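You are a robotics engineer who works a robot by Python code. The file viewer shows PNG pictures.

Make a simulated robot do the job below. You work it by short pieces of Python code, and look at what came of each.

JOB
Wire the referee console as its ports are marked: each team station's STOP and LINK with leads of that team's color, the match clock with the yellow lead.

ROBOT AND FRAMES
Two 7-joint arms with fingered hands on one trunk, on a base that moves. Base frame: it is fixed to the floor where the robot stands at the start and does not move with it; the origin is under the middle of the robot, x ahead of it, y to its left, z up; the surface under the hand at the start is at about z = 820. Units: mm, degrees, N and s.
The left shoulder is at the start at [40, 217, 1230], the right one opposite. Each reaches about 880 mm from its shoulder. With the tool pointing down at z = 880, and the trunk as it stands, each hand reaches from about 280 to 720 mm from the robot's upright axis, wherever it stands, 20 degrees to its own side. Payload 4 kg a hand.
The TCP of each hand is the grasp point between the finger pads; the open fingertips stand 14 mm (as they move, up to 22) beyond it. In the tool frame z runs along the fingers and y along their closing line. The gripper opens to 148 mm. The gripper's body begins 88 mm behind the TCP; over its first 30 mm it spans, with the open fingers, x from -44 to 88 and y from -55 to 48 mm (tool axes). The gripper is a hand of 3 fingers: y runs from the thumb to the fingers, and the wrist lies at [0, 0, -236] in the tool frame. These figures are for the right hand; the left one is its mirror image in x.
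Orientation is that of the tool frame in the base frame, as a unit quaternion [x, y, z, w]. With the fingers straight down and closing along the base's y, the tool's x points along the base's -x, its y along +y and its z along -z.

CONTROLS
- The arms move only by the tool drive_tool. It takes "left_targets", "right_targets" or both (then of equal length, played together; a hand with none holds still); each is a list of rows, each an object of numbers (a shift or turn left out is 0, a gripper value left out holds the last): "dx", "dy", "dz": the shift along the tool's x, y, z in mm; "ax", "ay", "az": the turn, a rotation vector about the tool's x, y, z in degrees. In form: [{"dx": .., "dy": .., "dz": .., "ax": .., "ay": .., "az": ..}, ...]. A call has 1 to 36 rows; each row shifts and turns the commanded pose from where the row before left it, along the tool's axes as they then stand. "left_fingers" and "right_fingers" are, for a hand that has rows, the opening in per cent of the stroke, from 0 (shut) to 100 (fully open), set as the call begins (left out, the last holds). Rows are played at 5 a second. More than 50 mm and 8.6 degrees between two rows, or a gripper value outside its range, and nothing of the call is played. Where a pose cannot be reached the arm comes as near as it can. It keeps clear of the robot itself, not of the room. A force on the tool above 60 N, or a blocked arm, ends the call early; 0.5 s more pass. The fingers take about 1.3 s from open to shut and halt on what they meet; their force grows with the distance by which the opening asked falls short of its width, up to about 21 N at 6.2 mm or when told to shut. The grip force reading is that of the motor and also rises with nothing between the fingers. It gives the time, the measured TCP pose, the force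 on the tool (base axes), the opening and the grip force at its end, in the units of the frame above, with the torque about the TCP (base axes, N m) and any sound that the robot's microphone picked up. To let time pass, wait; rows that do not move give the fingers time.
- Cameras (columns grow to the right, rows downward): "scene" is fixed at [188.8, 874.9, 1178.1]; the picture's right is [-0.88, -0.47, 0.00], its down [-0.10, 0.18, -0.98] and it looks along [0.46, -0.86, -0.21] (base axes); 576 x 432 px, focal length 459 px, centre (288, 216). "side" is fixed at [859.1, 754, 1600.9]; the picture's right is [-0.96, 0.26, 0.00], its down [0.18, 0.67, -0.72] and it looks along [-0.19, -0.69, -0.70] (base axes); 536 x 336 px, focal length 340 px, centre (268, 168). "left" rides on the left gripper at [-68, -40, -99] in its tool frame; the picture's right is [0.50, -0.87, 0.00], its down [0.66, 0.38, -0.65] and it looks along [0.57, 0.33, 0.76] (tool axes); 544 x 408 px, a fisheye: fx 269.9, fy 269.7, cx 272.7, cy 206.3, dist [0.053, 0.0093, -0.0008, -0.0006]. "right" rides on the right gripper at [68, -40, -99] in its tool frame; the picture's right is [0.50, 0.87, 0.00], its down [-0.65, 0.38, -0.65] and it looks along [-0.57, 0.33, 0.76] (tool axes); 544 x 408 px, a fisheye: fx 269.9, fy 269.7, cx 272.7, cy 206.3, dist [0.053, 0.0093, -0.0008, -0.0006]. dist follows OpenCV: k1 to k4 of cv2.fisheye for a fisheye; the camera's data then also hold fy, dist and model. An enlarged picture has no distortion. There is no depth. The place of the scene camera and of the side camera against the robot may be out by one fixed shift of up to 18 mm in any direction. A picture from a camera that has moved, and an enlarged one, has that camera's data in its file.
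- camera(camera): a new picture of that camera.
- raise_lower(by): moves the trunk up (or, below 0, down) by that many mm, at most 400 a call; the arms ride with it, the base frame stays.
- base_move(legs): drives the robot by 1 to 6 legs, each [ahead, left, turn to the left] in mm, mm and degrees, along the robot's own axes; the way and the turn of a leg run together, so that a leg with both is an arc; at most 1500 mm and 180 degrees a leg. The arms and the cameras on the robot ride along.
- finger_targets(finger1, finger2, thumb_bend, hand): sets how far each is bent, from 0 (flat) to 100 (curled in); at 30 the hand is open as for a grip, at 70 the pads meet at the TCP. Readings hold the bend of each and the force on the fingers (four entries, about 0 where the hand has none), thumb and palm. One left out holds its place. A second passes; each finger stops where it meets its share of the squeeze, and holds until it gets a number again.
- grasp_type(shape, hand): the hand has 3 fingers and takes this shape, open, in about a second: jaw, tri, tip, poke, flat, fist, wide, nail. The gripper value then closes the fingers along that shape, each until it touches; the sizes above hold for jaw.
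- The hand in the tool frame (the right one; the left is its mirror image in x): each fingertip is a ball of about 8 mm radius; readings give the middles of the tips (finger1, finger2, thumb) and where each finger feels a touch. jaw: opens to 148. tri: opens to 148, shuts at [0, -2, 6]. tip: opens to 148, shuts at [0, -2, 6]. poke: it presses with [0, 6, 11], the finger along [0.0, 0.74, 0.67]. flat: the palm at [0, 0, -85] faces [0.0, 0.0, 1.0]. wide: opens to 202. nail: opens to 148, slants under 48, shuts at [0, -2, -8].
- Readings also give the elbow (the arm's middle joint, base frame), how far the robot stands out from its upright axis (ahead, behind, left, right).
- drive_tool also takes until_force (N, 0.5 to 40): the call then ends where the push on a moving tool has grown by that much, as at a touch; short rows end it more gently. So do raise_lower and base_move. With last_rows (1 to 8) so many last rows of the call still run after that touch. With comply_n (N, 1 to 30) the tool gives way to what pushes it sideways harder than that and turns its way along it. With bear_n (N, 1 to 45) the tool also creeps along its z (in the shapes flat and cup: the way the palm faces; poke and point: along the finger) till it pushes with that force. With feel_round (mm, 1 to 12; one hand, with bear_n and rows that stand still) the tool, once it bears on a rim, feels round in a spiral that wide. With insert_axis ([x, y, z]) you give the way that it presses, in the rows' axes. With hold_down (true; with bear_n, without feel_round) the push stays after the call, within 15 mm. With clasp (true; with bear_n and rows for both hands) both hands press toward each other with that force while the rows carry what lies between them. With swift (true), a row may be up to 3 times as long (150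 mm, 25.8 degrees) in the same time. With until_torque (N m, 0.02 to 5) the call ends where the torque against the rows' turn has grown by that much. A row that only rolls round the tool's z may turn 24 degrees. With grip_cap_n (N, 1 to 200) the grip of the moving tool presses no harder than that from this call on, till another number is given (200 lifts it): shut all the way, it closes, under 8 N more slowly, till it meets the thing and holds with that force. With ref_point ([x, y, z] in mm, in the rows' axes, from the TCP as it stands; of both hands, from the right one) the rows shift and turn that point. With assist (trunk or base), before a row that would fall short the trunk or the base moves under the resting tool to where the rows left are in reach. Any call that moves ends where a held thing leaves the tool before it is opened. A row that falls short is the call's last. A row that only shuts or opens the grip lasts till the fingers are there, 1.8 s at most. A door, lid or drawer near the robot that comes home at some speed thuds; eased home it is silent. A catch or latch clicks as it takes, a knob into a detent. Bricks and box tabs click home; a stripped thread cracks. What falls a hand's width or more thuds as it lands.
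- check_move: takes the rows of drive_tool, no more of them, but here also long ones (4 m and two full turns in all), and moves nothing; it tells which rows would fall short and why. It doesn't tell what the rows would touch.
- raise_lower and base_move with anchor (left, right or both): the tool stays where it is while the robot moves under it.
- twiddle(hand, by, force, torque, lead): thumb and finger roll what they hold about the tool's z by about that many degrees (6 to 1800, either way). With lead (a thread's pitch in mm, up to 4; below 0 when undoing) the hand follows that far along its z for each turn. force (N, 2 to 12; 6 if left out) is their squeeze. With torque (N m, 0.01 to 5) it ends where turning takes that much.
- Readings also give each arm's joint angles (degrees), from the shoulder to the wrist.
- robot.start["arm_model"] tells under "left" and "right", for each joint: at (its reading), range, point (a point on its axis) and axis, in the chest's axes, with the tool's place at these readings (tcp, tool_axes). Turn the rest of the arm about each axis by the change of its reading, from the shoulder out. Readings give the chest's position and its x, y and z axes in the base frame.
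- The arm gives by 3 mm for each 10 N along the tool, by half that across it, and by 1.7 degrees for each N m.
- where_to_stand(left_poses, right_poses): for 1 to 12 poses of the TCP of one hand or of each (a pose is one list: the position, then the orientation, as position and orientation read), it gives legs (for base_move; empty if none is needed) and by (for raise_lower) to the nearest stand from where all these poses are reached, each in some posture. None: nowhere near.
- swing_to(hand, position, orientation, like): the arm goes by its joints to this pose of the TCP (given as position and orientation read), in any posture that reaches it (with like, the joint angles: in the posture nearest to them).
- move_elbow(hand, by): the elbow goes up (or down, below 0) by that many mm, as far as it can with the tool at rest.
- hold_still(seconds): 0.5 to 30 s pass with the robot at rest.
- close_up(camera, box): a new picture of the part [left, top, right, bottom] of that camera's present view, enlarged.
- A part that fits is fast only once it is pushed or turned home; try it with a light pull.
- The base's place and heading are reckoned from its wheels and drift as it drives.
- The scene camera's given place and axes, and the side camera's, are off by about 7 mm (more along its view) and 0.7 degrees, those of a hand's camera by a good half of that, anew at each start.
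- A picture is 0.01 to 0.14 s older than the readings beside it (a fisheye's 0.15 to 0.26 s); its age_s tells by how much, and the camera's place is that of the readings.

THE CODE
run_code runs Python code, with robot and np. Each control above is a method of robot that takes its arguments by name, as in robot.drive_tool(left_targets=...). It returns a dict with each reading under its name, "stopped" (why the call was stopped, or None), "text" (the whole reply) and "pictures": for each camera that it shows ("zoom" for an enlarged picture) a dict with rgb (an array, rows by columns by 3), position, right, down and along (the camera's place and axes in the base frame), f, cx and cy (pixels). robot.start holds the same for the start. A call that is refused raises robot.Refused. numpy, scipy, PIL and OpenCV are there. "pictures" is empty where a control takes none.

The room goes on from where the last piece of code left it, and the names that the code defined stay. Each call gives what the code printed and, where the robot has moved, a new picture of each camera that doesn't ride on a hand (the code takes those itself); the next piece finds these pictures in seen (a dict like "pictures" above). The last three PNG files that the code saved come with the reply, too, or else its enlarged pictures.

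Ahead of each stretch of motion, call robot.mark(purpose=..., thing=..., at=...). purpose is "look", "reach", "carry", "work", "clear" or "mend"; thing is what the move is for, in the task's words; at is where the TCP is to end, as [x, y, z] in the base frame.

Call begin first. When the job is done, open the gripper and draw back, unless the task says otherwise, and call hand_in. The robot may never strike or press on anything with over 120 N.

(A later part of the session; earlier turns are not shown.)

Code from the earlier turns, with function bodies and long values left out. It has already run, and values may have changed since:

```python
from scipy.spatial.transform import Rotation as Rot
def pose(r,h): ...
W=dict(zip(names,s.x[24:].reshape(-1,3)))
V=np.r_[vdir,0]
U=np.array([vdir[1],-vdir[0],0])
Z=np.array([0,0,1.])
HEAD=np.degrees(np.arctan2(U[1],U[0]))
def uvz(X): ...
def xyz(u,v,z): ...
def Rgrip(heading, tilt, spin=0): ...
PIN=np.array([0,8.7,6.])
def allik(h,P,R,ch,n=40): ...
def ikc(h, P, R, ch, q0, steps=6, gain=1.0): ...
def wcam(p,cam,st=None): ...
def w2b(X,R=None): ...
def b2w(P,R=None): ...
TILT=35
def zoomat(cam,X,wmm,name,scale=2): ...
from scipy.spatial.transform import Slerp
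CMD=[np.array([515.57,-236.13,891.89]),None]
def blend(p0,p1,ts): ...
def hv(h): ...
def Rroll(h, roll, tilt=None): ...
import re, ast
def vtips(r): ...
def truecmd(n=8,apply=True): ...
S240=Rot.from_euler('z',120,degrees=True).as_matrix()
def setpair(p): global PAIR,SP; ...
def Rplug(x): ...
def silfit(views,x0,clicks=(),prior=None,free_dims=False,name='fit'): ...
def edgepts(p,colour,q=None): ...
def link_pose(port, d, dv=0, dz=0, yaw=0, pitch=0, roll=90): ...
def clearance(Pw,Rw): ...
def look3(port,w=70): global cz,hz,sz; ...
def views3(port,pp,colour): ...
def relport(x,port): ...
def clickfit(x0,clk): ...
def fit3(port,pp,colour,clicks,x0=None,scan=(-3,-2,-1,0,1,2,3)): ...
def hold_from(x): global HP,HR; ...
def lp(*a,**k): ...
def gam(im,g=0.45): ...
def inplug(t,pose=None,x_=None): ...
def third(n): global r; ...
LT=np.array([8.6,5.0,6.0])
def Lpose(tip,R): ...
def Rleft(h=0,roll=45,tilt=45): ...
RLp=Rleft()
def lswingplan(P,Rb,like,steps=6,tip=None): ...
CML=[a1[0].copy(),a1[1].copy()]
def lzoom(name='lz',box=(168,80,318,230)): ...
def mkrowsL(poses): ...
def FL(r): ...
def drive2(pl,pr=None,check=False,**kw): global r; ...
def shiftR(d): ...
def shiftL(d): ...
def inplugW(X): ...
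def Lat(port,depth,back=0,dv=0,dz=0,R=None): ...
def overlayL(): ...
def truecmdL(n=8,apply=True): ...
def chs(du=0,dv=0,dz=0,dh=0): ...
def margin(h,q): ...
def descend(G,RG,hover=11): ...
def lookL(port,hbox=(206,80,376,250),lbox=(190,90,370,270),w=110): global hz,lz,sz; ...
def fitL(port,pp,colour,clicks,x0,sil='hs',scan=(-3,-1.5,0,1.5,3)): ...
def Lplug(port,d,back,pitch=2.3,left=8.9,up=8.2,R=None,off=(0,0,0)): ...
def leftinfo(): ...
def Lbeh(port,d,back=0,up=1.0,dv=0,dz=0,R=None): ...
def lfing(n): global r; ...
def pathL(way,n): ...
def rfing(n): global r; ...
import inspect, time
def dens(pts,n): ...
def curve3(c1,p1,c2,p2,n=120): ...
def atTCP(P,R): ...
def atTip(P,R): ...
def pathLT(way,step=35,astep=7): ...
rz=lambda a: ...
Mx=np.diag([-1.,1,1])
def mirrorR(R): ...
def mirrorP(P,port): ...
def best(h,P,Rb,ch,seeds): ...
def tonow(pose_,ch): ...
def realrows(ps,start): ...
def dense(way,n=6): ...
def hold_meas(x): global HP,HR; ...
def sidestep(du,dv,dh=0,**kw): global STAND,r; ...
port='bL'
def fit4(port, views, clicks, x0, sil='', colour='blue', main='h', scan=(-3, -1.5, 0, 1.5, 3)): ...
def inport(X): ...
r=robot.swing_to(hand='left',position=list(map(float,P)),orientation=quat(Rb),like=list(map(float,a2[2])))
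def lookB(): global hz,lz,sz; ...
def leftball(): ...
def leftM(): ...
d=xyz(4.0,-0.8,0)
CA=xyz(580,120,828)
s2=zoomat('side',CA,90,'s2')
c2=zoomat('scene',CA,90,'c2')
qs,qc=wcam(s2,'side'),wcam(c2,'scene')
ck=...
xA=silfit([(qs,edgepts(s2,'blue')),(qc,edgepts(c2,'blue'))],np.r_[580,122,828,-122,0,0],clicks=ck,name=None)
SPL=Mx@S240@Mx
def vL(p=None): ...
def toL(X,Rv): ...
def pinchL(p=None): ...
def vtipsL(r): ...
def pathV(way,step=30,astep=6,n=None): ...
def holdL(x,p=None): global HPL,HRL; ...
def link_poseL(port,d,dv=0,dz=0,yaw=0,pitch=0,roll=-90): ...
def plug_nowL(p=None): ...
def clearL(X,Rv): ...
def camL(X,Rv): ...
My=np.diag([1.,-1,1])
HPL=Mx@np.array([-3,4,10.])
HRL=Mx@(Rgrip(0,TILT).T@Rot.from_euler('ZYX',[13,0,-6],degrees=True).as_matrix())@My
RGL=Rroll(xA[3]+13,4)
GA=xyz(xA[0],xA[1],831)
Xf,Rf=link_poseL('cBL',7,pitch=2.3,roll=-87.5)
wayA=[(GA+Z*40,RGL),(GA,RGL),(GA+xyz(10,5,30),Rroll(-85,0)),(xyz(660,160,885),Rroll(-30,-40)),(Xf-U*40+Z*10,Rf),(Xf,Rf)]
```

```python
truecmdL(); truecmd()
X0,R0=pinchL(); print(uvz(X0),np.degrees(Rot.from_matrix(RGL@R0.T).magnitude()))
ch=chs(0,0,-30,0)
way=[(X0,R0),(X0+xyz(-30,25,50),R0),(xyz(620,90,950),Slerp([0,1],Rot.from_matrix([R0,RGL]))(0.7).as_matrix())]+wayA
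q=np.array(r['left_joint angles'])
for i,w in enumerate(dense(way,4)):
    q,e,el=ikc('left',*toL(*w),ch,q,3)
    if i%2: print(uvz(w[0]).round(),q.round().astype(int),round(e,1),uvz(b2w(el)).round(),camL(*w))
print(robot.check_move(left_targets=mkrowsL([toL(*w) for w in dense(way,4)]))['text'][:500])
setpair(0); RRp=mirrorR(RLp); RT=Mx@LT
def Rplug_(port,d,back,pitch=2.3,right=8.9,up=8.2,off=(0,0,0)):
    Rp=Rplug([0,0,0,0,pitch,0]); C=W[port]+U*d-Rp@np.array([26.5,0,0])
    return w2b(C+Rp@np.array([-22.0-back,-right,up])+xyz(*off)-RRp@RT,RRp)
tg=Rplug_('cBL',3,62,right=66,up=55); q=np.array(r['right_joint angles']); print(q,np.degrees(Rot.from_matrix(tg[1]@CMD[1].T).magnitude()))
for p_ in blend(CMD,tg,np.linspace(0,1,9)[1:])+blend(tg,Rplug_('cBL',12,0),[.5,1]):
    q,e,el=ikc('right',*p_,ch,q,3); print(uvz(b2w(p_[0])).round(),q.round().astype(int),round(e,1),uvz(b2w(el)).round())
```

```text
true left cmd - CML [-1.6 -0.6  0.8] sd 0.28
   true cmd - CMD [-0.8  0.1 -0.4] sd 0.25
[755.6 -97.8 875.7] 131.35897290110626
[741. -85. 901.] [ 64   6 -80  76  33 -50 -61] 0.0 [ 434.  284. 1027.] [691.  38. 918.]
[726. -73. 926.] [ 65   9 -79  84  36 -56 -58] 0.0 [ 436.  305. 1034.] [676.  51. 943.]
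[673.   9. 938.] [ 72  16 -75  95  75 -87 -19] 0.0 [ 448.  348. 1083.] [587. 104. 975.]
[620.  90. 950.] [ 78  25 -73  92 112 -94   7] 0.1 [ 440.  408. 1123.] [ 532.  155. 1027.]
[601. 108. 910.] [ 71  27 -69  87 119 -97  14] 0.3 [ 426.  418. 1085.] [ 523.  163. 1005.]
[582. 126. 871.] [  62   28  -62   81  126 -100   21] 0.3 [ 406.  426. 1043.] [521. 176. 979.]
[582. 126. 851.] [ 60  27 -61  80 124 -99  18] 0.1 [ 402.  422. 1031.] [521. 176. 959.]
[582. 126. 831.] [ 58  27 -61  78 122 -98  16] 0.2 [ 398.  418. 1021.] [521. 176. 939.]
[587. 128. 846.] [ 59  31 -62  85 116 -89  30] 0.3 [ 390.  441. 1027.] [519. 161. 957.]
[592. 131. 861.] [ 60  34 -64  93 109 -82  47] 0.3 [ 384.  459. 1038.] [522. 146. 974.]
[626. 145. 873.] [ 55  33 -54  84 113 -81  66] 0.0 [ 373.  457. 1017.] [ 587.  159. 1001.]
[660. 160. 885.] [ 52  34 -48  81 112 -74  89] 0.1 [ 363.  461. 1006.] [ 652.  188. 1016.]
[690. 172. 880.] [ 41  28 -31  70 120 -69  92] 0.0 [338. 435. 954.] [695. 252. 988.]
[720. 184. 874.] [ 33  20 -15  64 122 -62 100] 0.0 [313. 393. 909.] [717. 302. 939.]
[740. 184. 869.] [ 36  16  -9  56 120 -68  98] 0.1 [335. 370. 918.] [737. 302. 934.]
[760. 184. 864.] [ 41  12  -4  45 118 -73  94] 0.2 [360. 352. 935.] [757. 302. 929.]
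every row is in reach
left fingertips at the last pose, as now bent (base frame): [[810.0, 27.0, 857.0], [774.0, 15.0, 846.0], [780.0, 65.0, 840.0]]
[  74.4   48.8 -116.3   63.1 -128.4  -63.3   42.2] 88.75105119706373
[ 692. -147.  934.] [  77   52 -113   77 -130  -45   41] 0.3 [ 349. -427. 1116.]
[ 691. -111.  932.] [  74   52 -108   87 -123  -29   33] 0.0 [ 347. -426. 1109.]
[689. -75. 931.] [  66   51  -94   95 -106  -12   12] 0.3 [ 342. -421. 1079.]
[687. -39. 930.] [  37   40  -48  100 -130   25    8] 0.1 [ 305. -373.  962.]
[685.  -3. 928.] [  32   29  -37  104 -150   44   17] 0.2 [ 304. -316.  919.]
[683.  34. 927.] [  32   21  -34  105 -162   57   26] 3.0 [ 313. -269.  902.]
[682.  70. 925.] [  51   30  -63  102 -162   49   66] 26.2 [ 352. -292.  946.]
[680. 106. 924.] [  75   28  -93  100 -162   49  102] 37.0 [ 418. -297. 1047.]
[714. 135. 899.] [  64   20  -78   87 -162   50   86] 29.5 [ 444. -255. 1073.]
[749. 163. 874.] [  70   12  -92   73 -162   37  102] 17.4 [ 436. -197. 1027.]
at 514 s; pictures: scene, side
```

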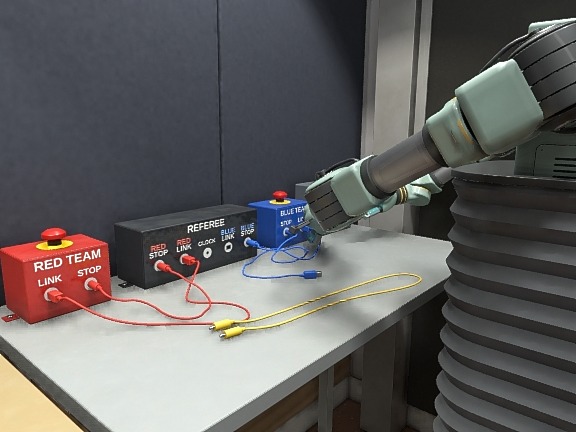

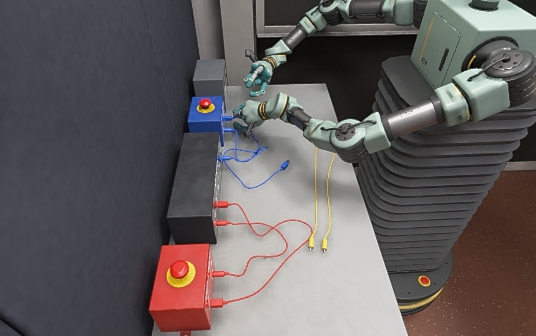

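```python
aA=hv(xA[3]); HOV=GA-aA*8+Z*26
SLp=Slerp([0,1],Rot.from_matrix([R0,RGL]))
pl=pathV([(X0+xyz(-22,16,30),R0),(xyz(660,10,965),SLp(0.45).as_matrix()),(HOV+Z*110,RGL)],step=30,astep=7.3); n=len(pl); print(n)
pr=[tuple(CMD)]*n
drive2(pl,pr,check=True)
print([camL(*pinchL(p_)).tolist() for p_ in pl[::4]])
robot.mark(purpose='reach',thing='blue LINK lead, other plug',at=list(map(float,toL(GA,RGL)[0])))
drive2(pl,pr,right_fingers=24)
r=robot.grasp_type(shape='jaw',hand='left'); print(r['left_shape'],r['left_fingertips'])
z0=r['chest position'][2]
r=robot.raise_lower(by=-35); print(r['stopped'],r['chest position'],r['time'])
CML[0]=CML[0]-Z*35; CMD[0]=CMD[0]-Z*35; truecmdL(); truecmd()
```

```text
25
check: every row is in reach
left fingertips at the last pose, as now bent (base frame): [[585.0, -16.0, 985.0], [619.0, -6.0, 966.0], [623.0, -3.0, 1017.0]]
right fingertips at the last pose, as now bent (base frame): [[591.0, -348.0, 944.0], [629.0, -316.0, 920.0], [638.0, -318.0, 950.0]]
[[699.0, 31.0, 904.0], [655.0, 55.0, 944.0], [604.0, 77.0, 985.0], [563.0, 101.0, 1018.0], [537.0, 129.0, 1044.0], [527.0, 158.0, 1064.0], [526.0, 182.0, 1075.0]]
t 519.7 stop None P [600.    1.3 977.5] uvz [584.8 134.1 977.5] F [0.0, 0.2, 0.7] T [0.03, 0.0, 0.0] q [  70.   30.  -62.   84.  133. -105.   28.] base [74.9, 48.2, -12.4]
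   bend [62.0, 62.0, 99.0] ff [0.1, 0.0, 0.1, 0.1, 0.1, 0.0] tips [[-20.6, 11.4, 5.4], [19.8, 11.1, 6.1], [0.1, 27.9, -38.2]] grip 0.0
   > left joints allow a turn about the tool's z of: [230.0, -180.0]
   > right joints allow a turn about the tool's z of: [130.0, -230.0]
   left meas-cmd [0.4 0.5 0.6] | right [1.2 0.6 1.5] ff [0.0, 0.0, 0.0, 0.0, 0.0, 0.0]
   left force u,v,z [-0.   0.2  0.7] ff [0.1, 0.0, 0.1, 0.1, 0.1, 0.0] touch None
   force u,v,z [-0.3  0.1 -0.1]
jaw [[-69.4, 38.9, 6.1], [68.5, 39.4, 7.3], [-0.1, -76.5, 7.6]]
None [81.2, 45.3, 1179.0] 522.0
   true left cmd - CML [-0.9  0.6 -0.7] sd 0.28
   true cmd - CMD [-0.   0.3  1.4] sd 0.24
at 522 s; pictures: scene, side
```

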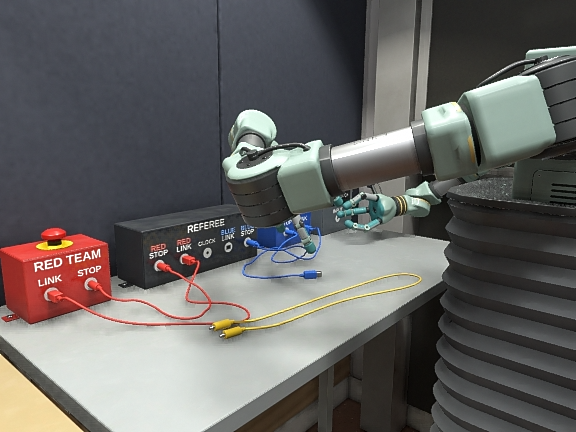

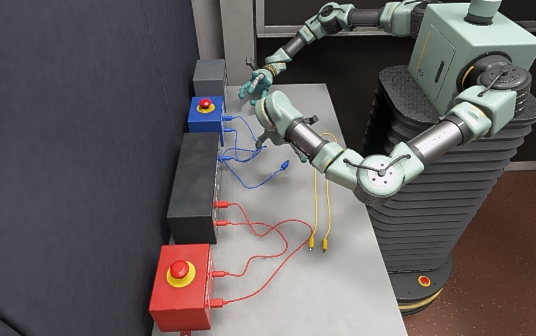

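```python
pl=pathV([(HOV,RGL)],n=7)
drive2(pl,left_fingers=9.7); print(vtipsL(r).tolist())
r=robot.finger_targets(finger1=100,finger2=62.5,hand='left'); print(r['time'],r['left_bend'],vtipsL(r).tolist()); time.sleep(1.0)
lz=zoomat('left',xyz(*xA[:3]),90,'lz'); cz=zoomat('scene',xyz(*xA[:3])+Z*12,110,'cz')
```

```text
t 523.9 stop None P [600.4   1.4 867.3] uvz [585.2 134.3 867.3] F [-0.5, 0.1, -0.4] T [0.0, 0.03, -0.03] q [  61.   28.  -60.   80.  125. -102.   20.] base [74.9, 48.2, -12.4]
   bend [63.0, 63.0, 58.0] ff [0.1, 0.1, 0.1, 0.0, 0.1, 0.0] tips [[-17.9, 10.3, 6.8], [17.2, 10.1, 7.5], [0.5, -29.7, 6.2]] grip 0.1
   > left joints allow a turn about the tool's z of: [220.0, -190.0]
   left meas-cmd [0.7 0.7 0.4] | right [0.7 0.1 0.6] ff [0.0, 0.0, 0.1, 0.0, 0.0, 0.0]
   left force u,v,z [-0.5 -0.  -0.4] ff [0.1, 0.1, 0.1, 0.0, 0.1, 0.0] touch None
   force u,v,z [-0.4  0.5  0.5]
[[0.0, -20.7, 6.8], [-17.3, 9.8, 7.5], [25.5, 15.3, 6.2]]
525.6 [89.0, 62.0, 65.0] [[-0.0, 20.7, -23.7], [-19.4, 12.0, 6.3], [13.0, 7.4, 3.8]]
at 526 s; pictures: scene, side, lz.png, cz.png
```

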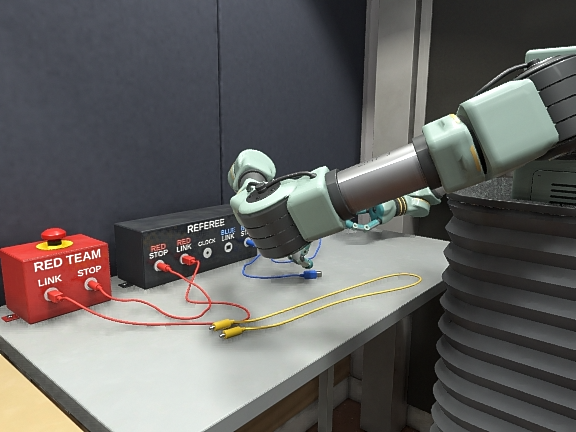

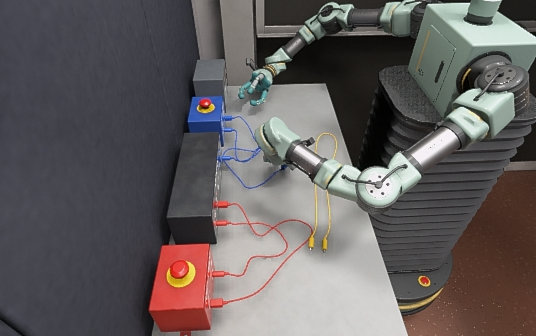

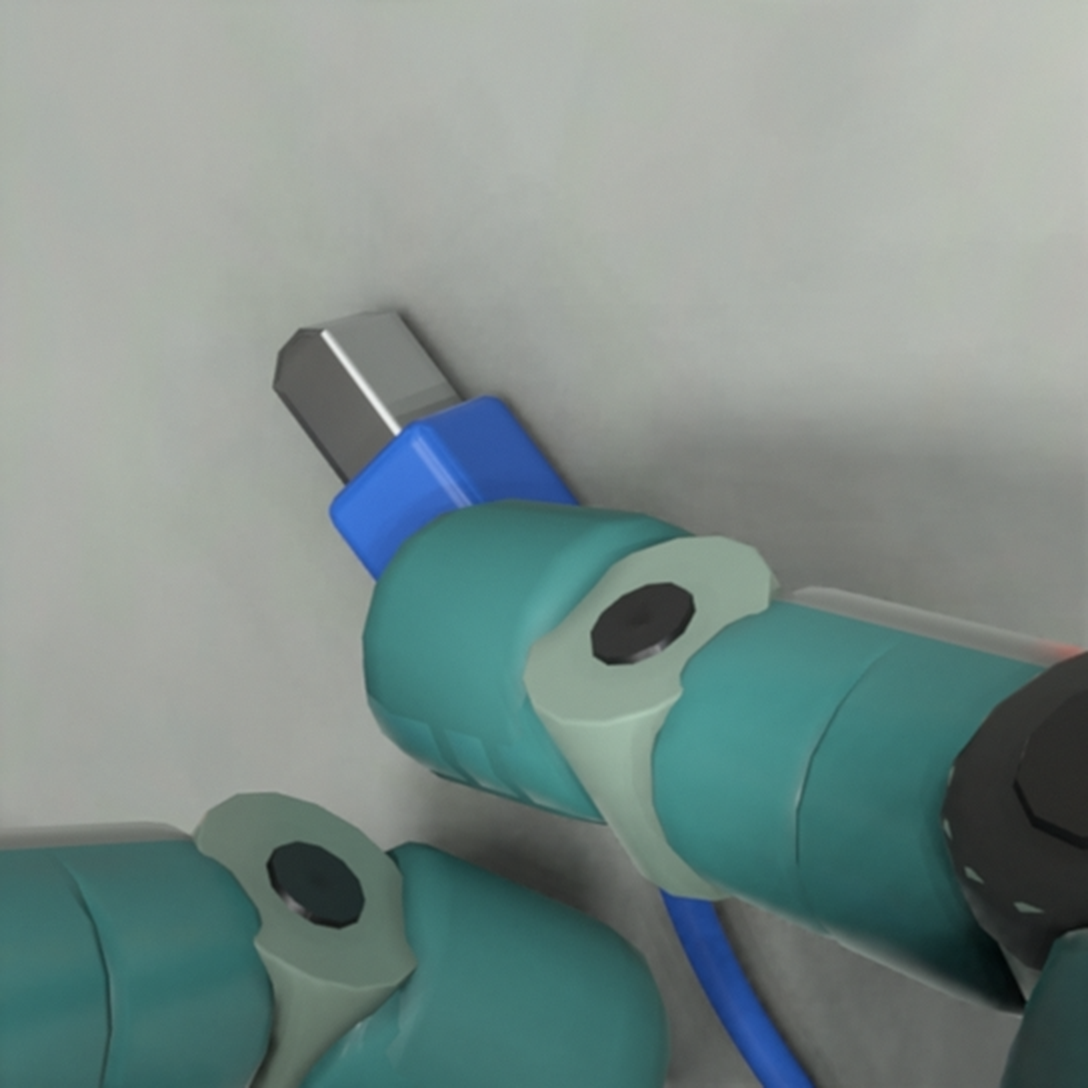

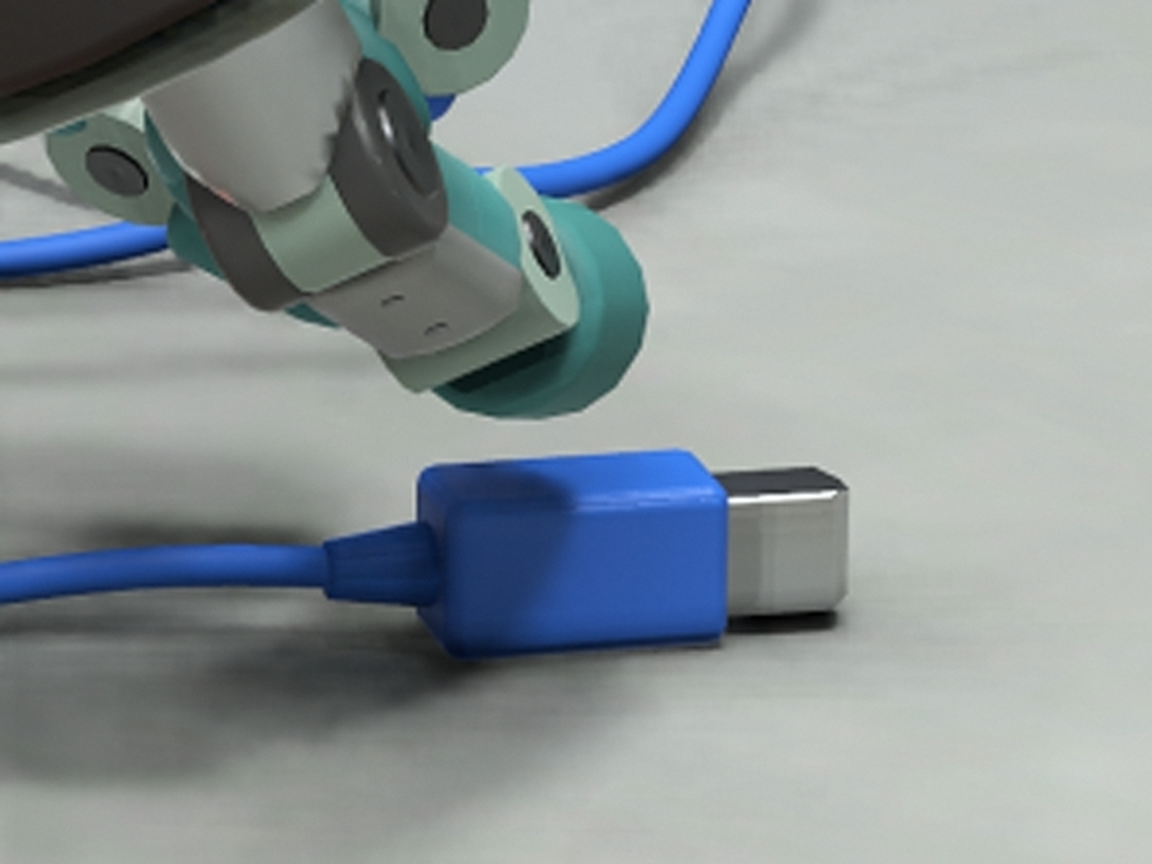

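```python
ql_=wcam(lz,'left')
ckl=[(ql_,(24.6,-4,6),(324,333),0.2),(ql_,(24.6,4,6),(274,384),0.2),(ql_,(24.6,-4,-6),(397,312),0.25),(ql_,(14,-4,6),(399,432),0.2),(ql_,(14,4,6),(346,483),0.2)]
xl=silfit([(ql_,edgepts(lz,'blue'))],xA,clicks=ckl,prior=lambda y:[(y[2]-xA[2])/0.3,(y[4]-xA[4])/0.5,(y[5]-xA[5])/0.5],name=None)
dm=uvz(b2w(pose(r,'left')[0])-b2w(CML[0])); print('meas-cmd',dm)
THL=np.array([13.1,7.4,5.7])
xg=xA.copy(); xg[:2]=(xl[:2]-dm[:2]*0.7)
RGL=Rroll(xg[3]+12,3); Rp=Rplug(xg)
ball=xyz(*xg[:3])+Rp@np.array([1.5,-13.6,2.2]); Pg=ball-RGL@THL; GA=Pg+RGL@PIN
print('G',uvz(GA),'thumb',uvz(ball),'f2 open',uvz(Pg+RGL@np.array([-19.5,11.8,5.7])),Rp.T@(Pg+RGL@np.array([-19.5,11.8,5.7])-xyz(*xg[:3])),'f2 shut',Rp.T@(Pg+RGL@np.array([-12.4,7,6.5])-xyz(*xg[:3])))
drive2(pathV([(GA+Z*15,RGL)],n=3)+[toL(GA+Z*15,RGL)]); print(vtipsL(r).tolist()); time.sleep(0.3)
lz=zoomat('left',xyz(*xA[:3]),90,'lz'); cz=zoomat('scene',xyz(*xA[:3])+Z*8,90,'cz')
```

```text
centre [583.  123.3 827.7] head -127.0 pitch 0.2 roll 0.1 sd [0.2 0.3 0.4 0.5 0.4 0.7] n [72] rms 0.56 
meas-cmd [0.7 0.8 0.5]
G [583.  124.9 830.1] thumb [570.7 129.6 830.4] f2 open [601.9 119.2 829.6] [-8.8 17.6  1.7] f2 shut [-3.  11.5  3.4]
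t 526.9 stop None P [593.5  -5.9 857.8] uvz [580.1 125.6 857.8] F [-0.2, -0.1, -0.2] T [0.01, -0.04, 0.03] q [  60.   27.  -60.   79.  125. -102.   19.] base [74.9, 48.2, -12.4]
   bend [99.0, 62.0, 66.0] ff [0.0, 0.1, 0.0, 0.0, 0.1, 0.0] tips [[18.0, -10.6, -43.6], [20.1, 10.8, 6.3], [-0.1, -15.0, 3.8]] grip 0.0
   > left joints allow a turn about the tool's z of: [220.0, -190.0]
   left meas-cmd [-0.5 -0.7  2.8] | right [0.7 0.1 0.5] ff [0.0, 0.0, 0.0, 0.0, 0.0, 0.0]
   left force u,v,z [-0.2 -0.1 -0.2] ff [0.0, 0.1, 0.0, 0.0, 0.1, 0.0] touch None
   force u,v,z [-0.5 -0.2 -1.1]
[[0.2, 20.9, -43.6], [-19.4, 12.0, 6.3], [13.0, 7.4, 3.8]]
at 527 s; pictures: scene, side, lz.png, cz.png
```

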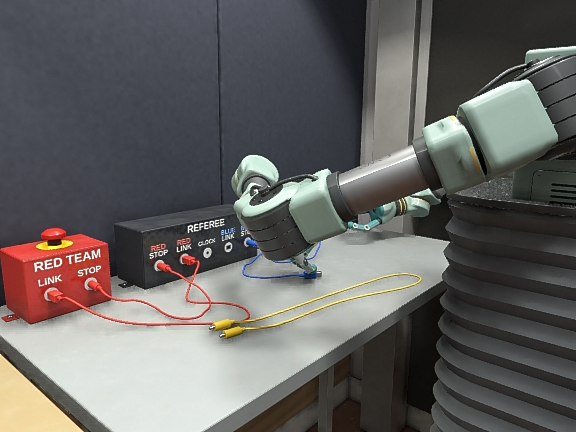

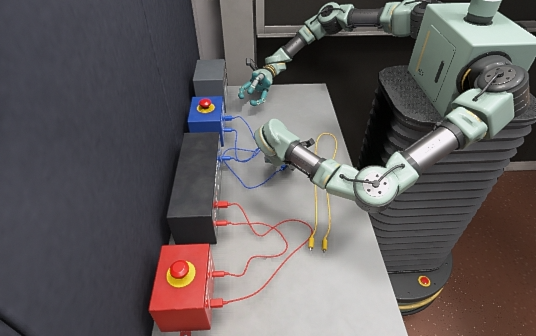

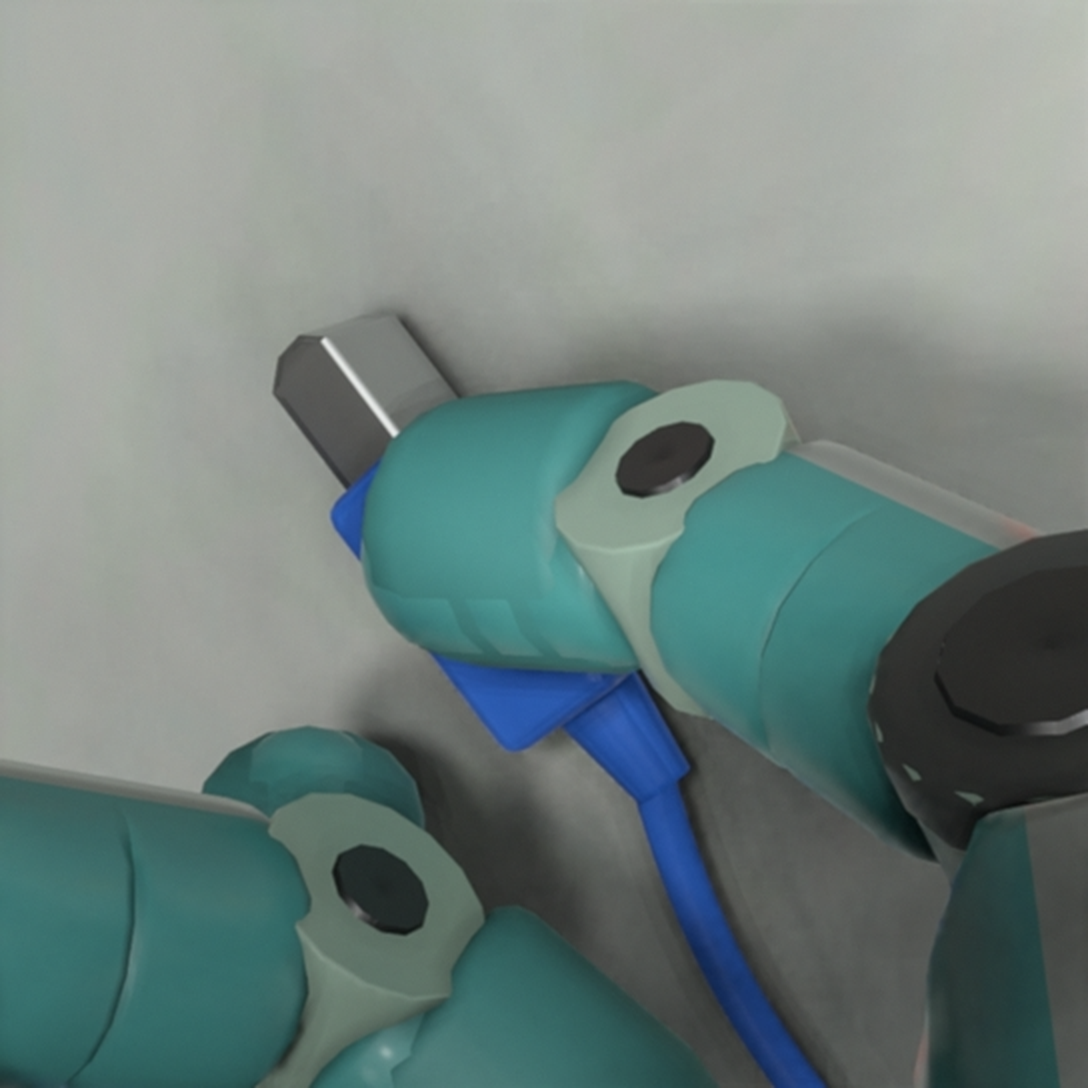

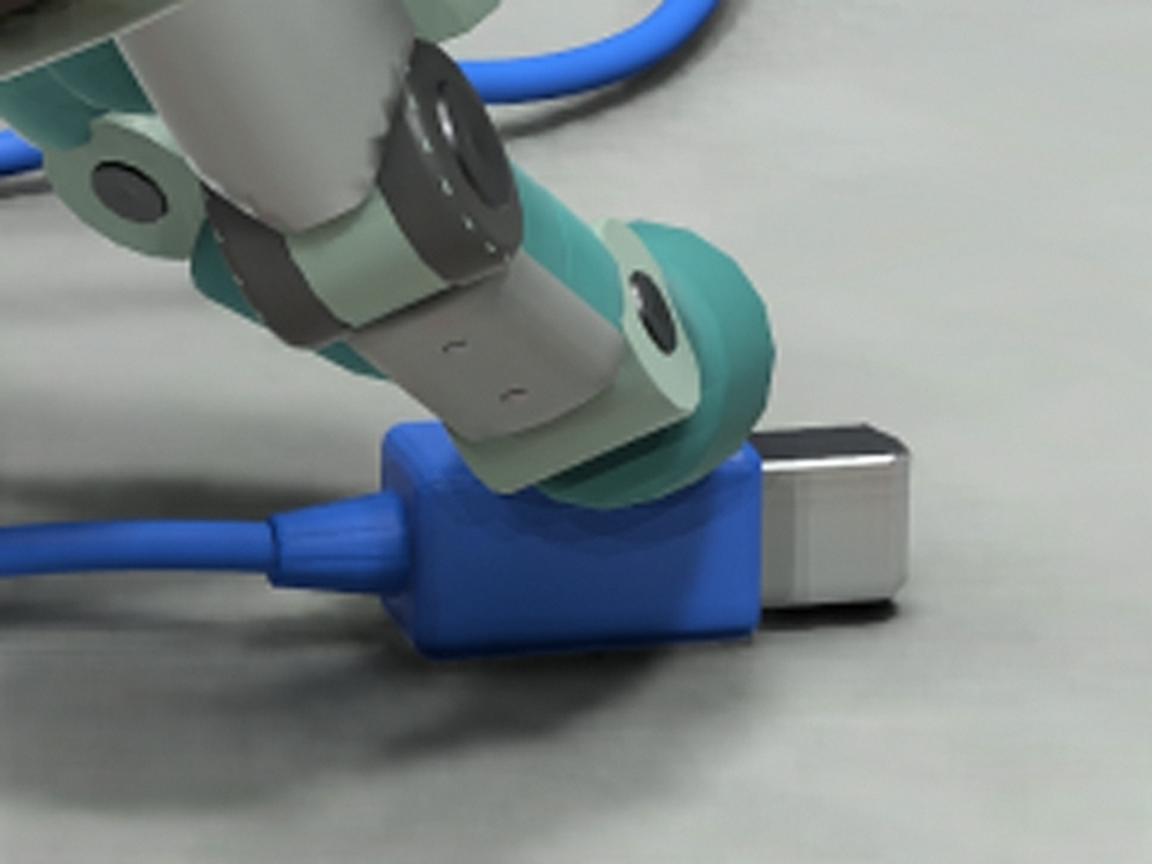

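```python
ql_=wcam(lz,'left')
ckl=[(ql_,(24.6,-4,6),(323,339),0.2),(ql_,(24.6,4,6),(274,390),0.2),(ql_,(24.6,-4,-6),(396,317),0.25),(ql_,(14,-4,6),(396,436),0.3),(ql_,(14,4,6),(346,487),0.2),(ql_,(-23,0,0),(662,785),0.35)]
xl=silfit([(ql_,edgepts(lz,'blue'))],xA,clicks=ckl,prior=lambda y:[(y[2]-xA[2])/0.5,(y[4]-xA[4])/0.5,(y[5]-xA[5])/0.5],name=None)
def truetipsL():
    rg=np.random.default_rng(3); D=[];Y=[]
    for i in range(10):
        d=rg.uniform(-1,1,3)*[10,10,10]+[0,0,-30]
        c=robot.check_move(left_targets=[dict(dx=float(d[0]),dy=float(d[1]),dz=float(d[2]))]); l=[t for t in c['text'].split('\n') if 'left fingertips' in t]
        if l: D.append(d); Y.append(np.array(ast.literal_eval(l[0][l[0].index('[['):])))
    return ((np.array(Y)-CML[0])@CML[1]-np.array(D)[:,None,:]).mean(0)@SPL
tt=truetipsL(); print(tt)
Pm,Rm=vL(pose(r,'left')); Pc,Rc_=vL()
for t in vtipsL(r)[1:]: print('hand cam',(Rplug(xl).T@(Pm+Rm@t-xyz(*xl[:3]))).round(1),'fixed cams/meas',(Rplug(xA).T@(Pm+Rm@t-xyz(*xA[:3]))).round(1),'cmd',(Rplug(xA).T@(Pc+Rc_@t-xyz(*xA[:3]))).round(1))
```

```text
centre [583.8 123.9 828. ] head -126.6 pitch 0.0 roll -0.7 sd [0.2 0.1 0.3 0.4 0.5 0.5] n [56] rms 0.7 
[[  0.2  20.9 -44.3]
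 [-19.8  11.6   5.9]
 [ 12.8   7.4   2.8]]
hand cam [-6.  17.1 19. ] fixed cams/meas [-5.5 19.4 18.9] cmd [-6.4 19.4 16.1]
hand cam [  3.  -14.3  21.7] fixed cams/meas [  3.6 -12.   21.6] cmd [  2.7 -12.   18.8]
at 527 s; pictures: scene, side
```

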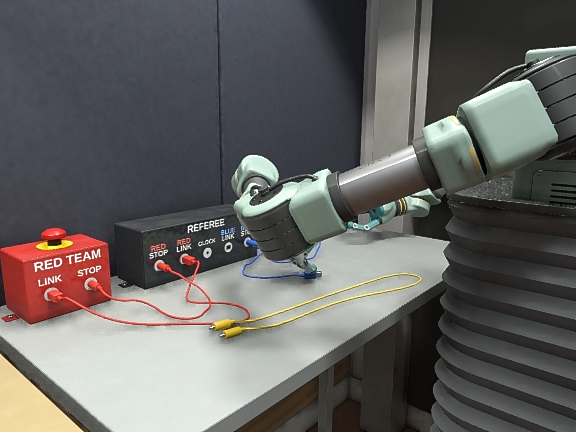

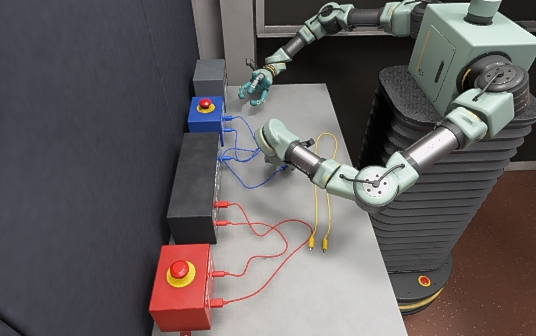

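```python
aA=hv(xA[3]); nA=np.cross(Z,aA)
drive2([shiftL(-Z*k-aA*min(k/6,1)*2.0+nA*min(k/12,1)*0.4) for k in (4,9,13,15.5,16.8,17,17)]); print(vtipsL(r).tolist(),r['left_bend']); time.sleep(0.3)
lz=zoomat('left',xyz(*xA[:3]),80,'lz'); cz=zoomat('scene',xyz(*xA[:3])+Z*5,90,'cz')
```

```text
t 528.7 stop None P [596.1  -5.3 846.2] uvz [582.5 126.8 846.2] F [-2.7, 0.9, 10.9] T [0.06, 0.06, -0.01] q [  59.   26.  -60.   77.  124. -101.   17.] base [74.9, 48.2, -12.4]
   bend [100.0, 62.0, 67.0] ff [0.0, 0.0, 0.0, 0.0, 11.4, 0.0] tips [[18.4, -11.3, -45.0], [20.1, 10.8, 6.3], [-0.5, -9.1, -0.9]] grip 5.3
   > left_touch: [-, -, [4.0, -10.7, 4.8]]
   > left joints allow a turn about the tool's z of: [220.0, -190.0]
   left meas-cmd [ 0.4 -0.9  8.2] | right [0.2 0.2 0.1] ff [0.0, 0.1, 0.0, 0.0, 0.0, 0.0]
   left force u,v,z [-2.8  0.3 10.9] ff [0.0, 0.0, 0.0, 0.0, 11.4, 0.0] touch [None, None, [4.0, -10.7, 4.8]]
   force u,v,z [-0.2 -0.2 -0.1]
[[0.6, 21.6, -45.0], [-19.4, 12.0, 6.3], [8.1, 4.1, -0.9]] [100.0, 62.0, 67.0]
at 530 s; pictures: scene, side, lz.png, cz.png
```

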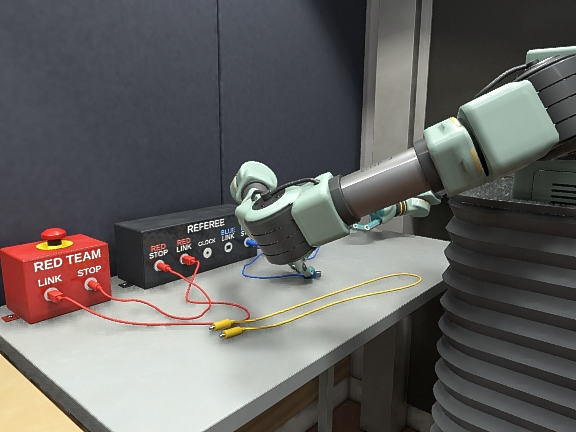

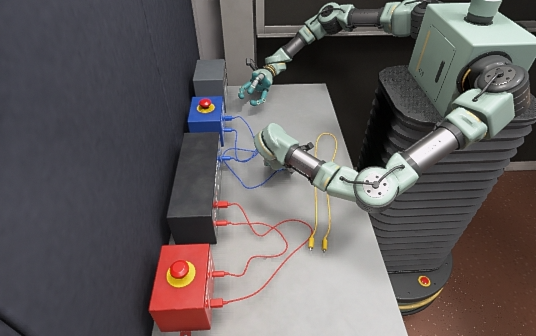

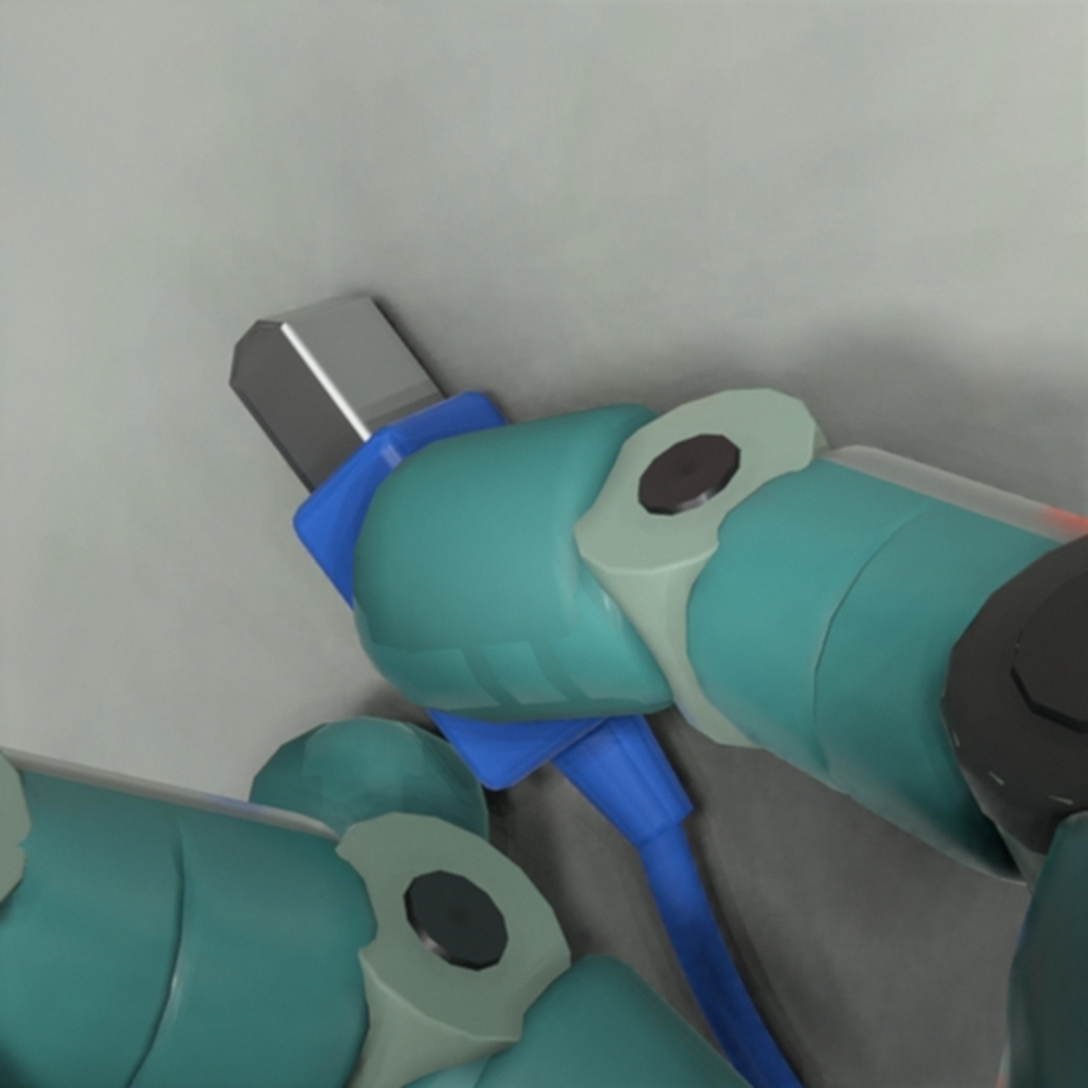

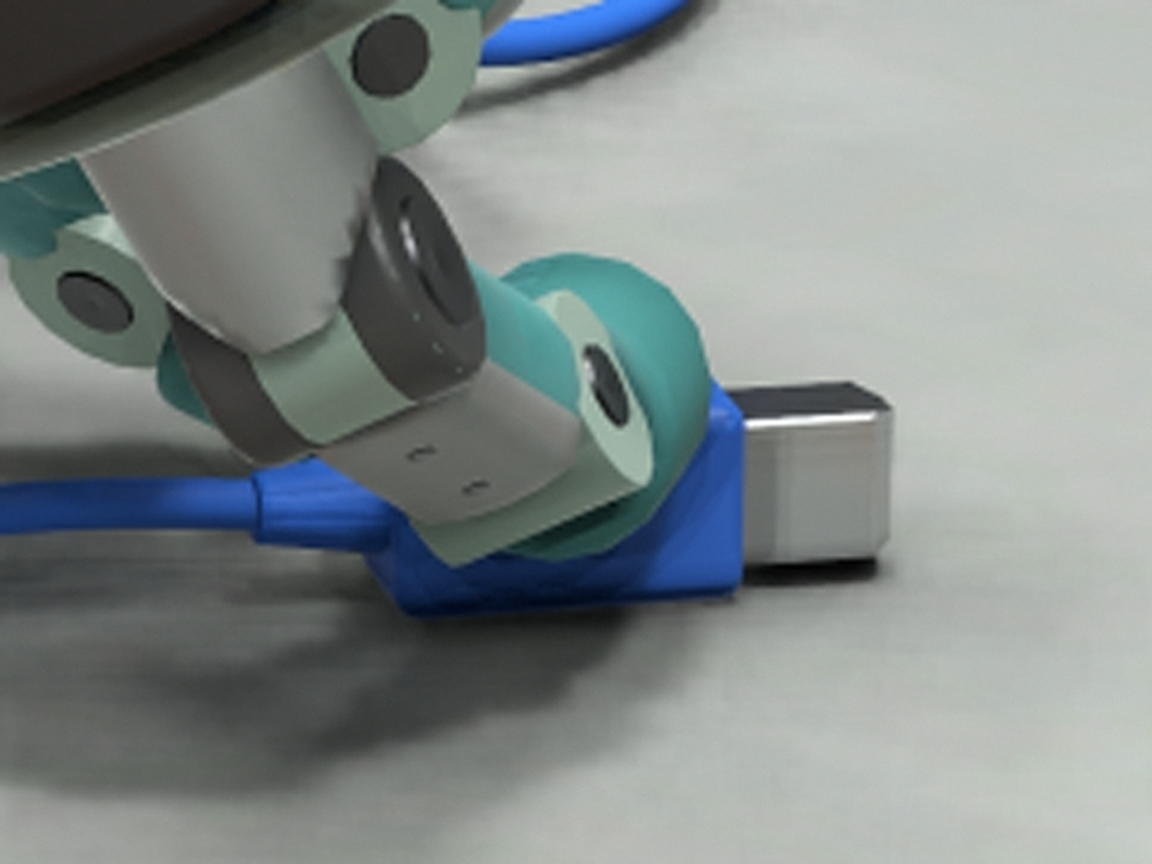

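```python
robot.mark(purpose='mend',thing='left thumb off the top of the blue LINK plug',at=list(map(float,shiftL(Z*16)[0])))
drive2([shiftL(Z*k) for k in (4,9,14,16,16,16)]); print(vtipsL(r).tolist(),r['left_bend']); print(truetipsL()); time.sleep(0.3)
lz=zoomat('left',xyz(*xA[:3]),80,'lz'); cz=zoomat('scene',xyz(*xA[:3])+Z*8,90,'cz')
```

```text
t 531.6 stop None P [596.7  -4.9 854.3] uvz [583.  127.3 854.3] F [-0.3, 0.3, 0.2] T [0.03, -0.03, 0.01] q [  60.   27.  -61.   78.  125. -102.   19.] base [74.9, 48.2, -12.4]
   bend [100.0, 62.0, 65.0] ff [0.2, 0.0, 0.0, 0.1, 0.0, 0.1] tips [[18.4, -11.3, -45.0], [20.1, 10.8, 6.3], [0.4, -15.5, 2.7]] grip 0.0
   > left joints allow a turn about the tool's z of: [220.0, -190.0]
   left meas-cmd [ 0.9 -0.4  0.3] | right [ 1.2  0.2 -0.2] ff [0.1, 0.1, 0.0, 0.0, 0.0, 0.0]
   left force u,v,z [ 0.1 -0.2  0.5] ff [0.2, 0.0, 0.0, 0.1, 0.0, 0.1] touch None
   force u,v,z [ 0.2  0.4 -0.1]
[[0.6, 21.6, -45.0], [-19.4, 12.0, 6.3], [13.2, 8.1, 2.7]] [100.0, 62.0, 65.0]
[[  0.1  20.8 -45.2]
 [-20.   11.6   6. ]
 [ 12.5   7.3   2.9]]
at 532 s; pictures: scene, side, lz.png, cz.png
```

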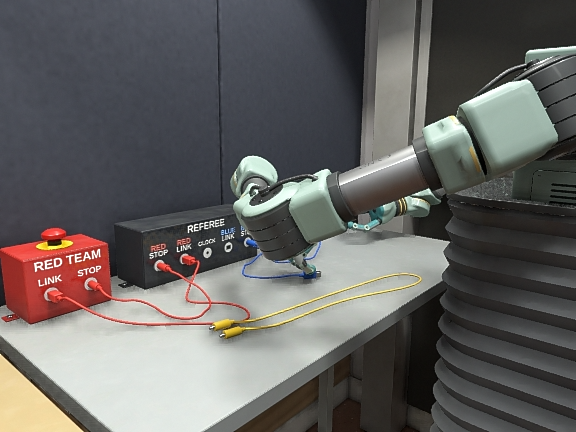

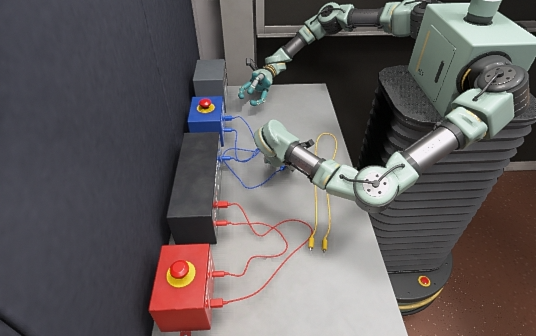

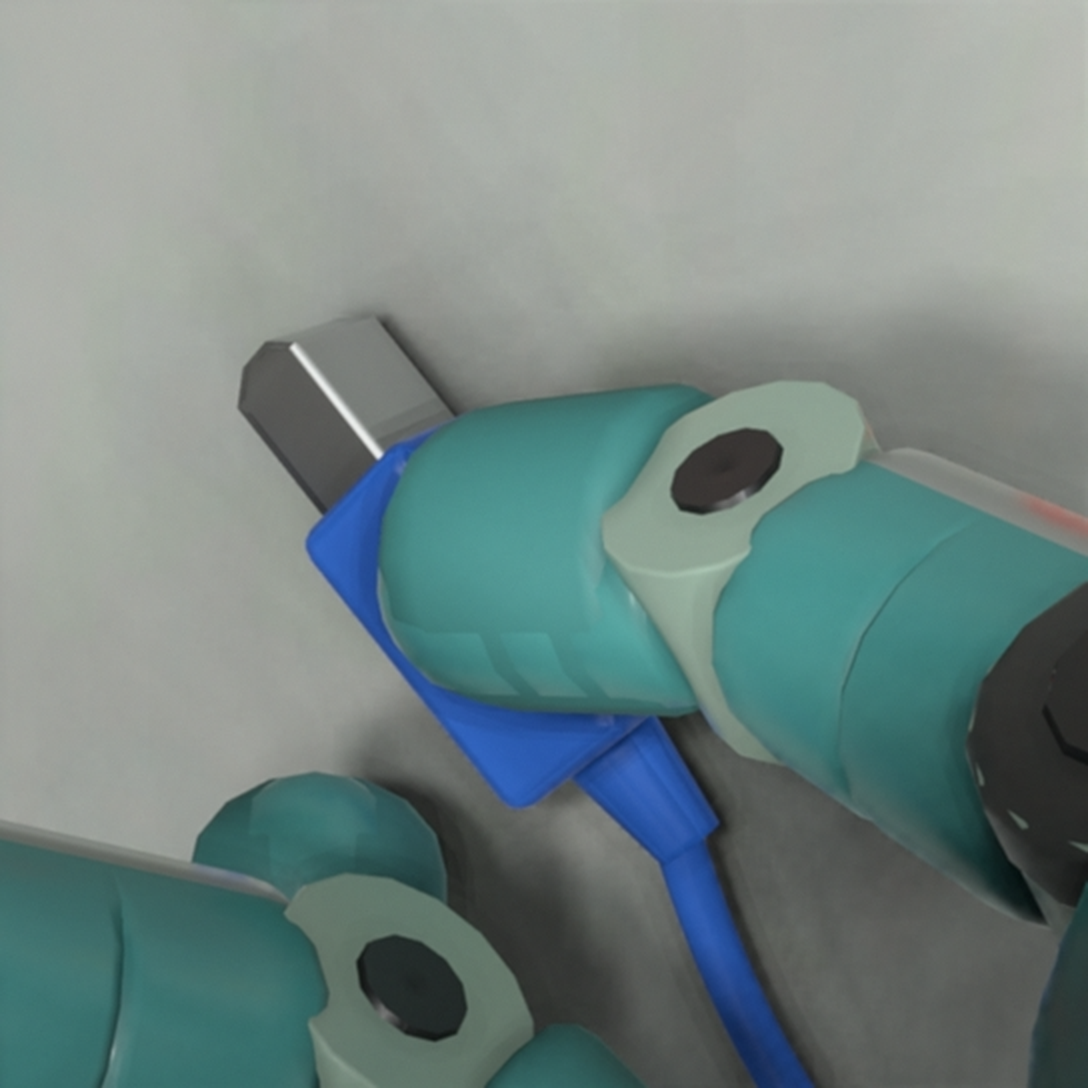

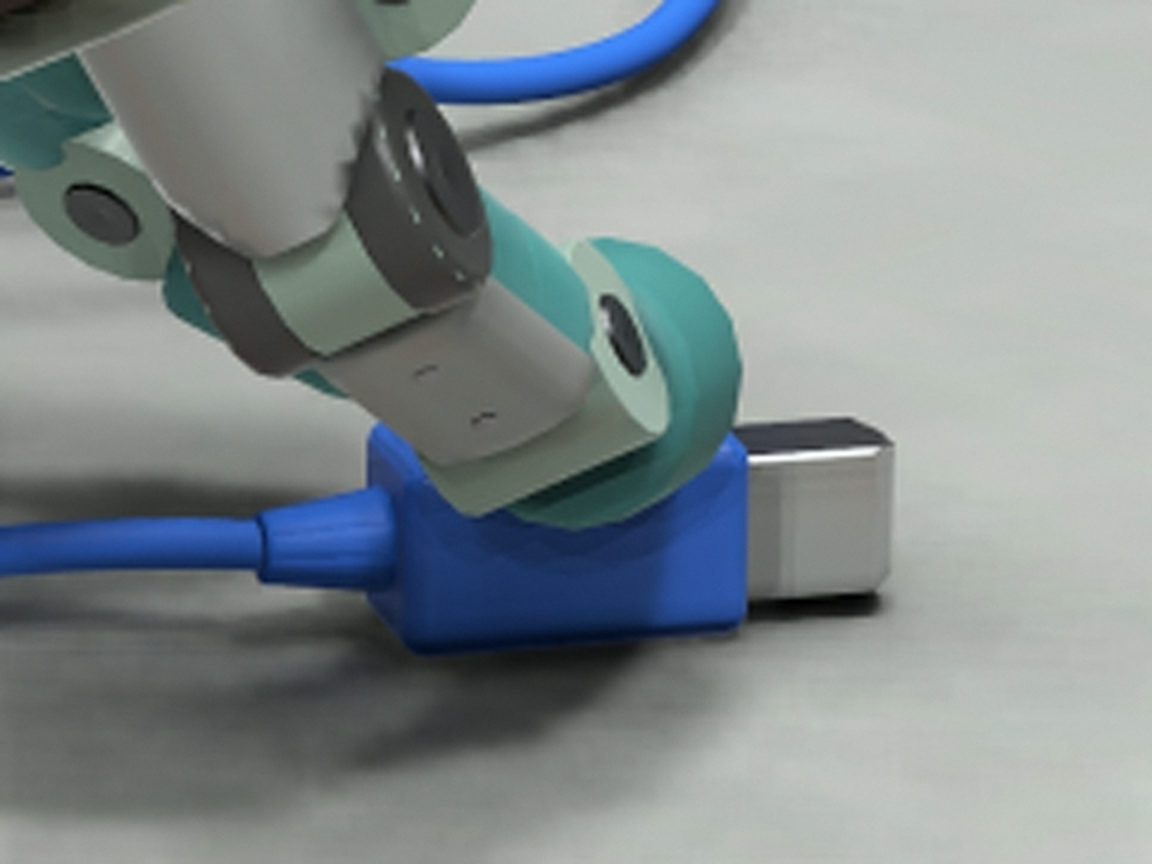

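```python
ql_,qc=wcam(lz,'left'),wcam(cz,'scene')
ckl=[(ql_,(24.6,-4,6),(293,345),0.2),(ql_,(24.6,4,6),(238,403),0.2),(ql_,(24.6,-4,-6),(374,319),0.25),(ql_,(14,-4,6),(380,456),0.3),(ql_,(14,4,6),(322,516),0.2),(ql_,(-23,0,0),(688,843),0.35)]
xl=silfit([(ql_,edgepts(lz,'blue'))],xA,clicks=ckl,prior=lambda y:[(y[2]-xA[2])/0.5,(y[4]-xA[4])/0.5,(y[5]-xA[5])/0.5],name=None)
ckc=[(qc,(24.6,-4,6),(880,450),0.25),(qc,(24.6,-4,-6),(873,593),0.25),(qc,(-23,0,0),(261,547),0.4),(qc,(14,-4,6),(747,456),0.6)]
xc=silfit([(qc,edgepts(cz,'blue'))],xA,clicks=ckc,prior=lambda y:[(y[2]-xA[2])/0.05,(y[3]-xl[3])/0.3,(y[4]-xA[4])/0.3,(y[5]-xA[5])/0.3],name=None)
Pm,Rm=vL(pose(r,'left')); Pc,Rc_=vL()
for t in truetipsL()[1:]: print('hand cam',(Rplug(xl).T@(Pm+Rm@t-xyz(*xl[:3]))).round(1),'scene/meas',(Rplug(xc).T@(Pm+Rm@t-xyz(*xc[:3]))).round(1),'cmd',(Rplug(xc).T@(Pc+Rc_@t-xyz(*xc[:3]))).round(1))
```

```text
centre [584.2 125.2 827.6] head -122.3 pitch -3.8 roll -0.6 sd [0.2 0.2 0.4 0.8 1.1 0.5] n [31] rms 2.6 
centre [584.2 125.5 828.1] head -122.8 pitch 0.6 roll -0.6 sd [0.1 0.1 0.1 0.6 0.3 0.3] n [132] rms 0.62 
hand cam [-5.3 20.  16.7] scene/meas [-6.4 20.1 15.8] cmd [-6.3 19.2 15.6]
hand cam [  1.1 -12.2  19.3] scene/meas [  0.  -12.   18.9] cmd [  0.1 -12.9  18.6]
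at 532 s; pictures: scene, side
```

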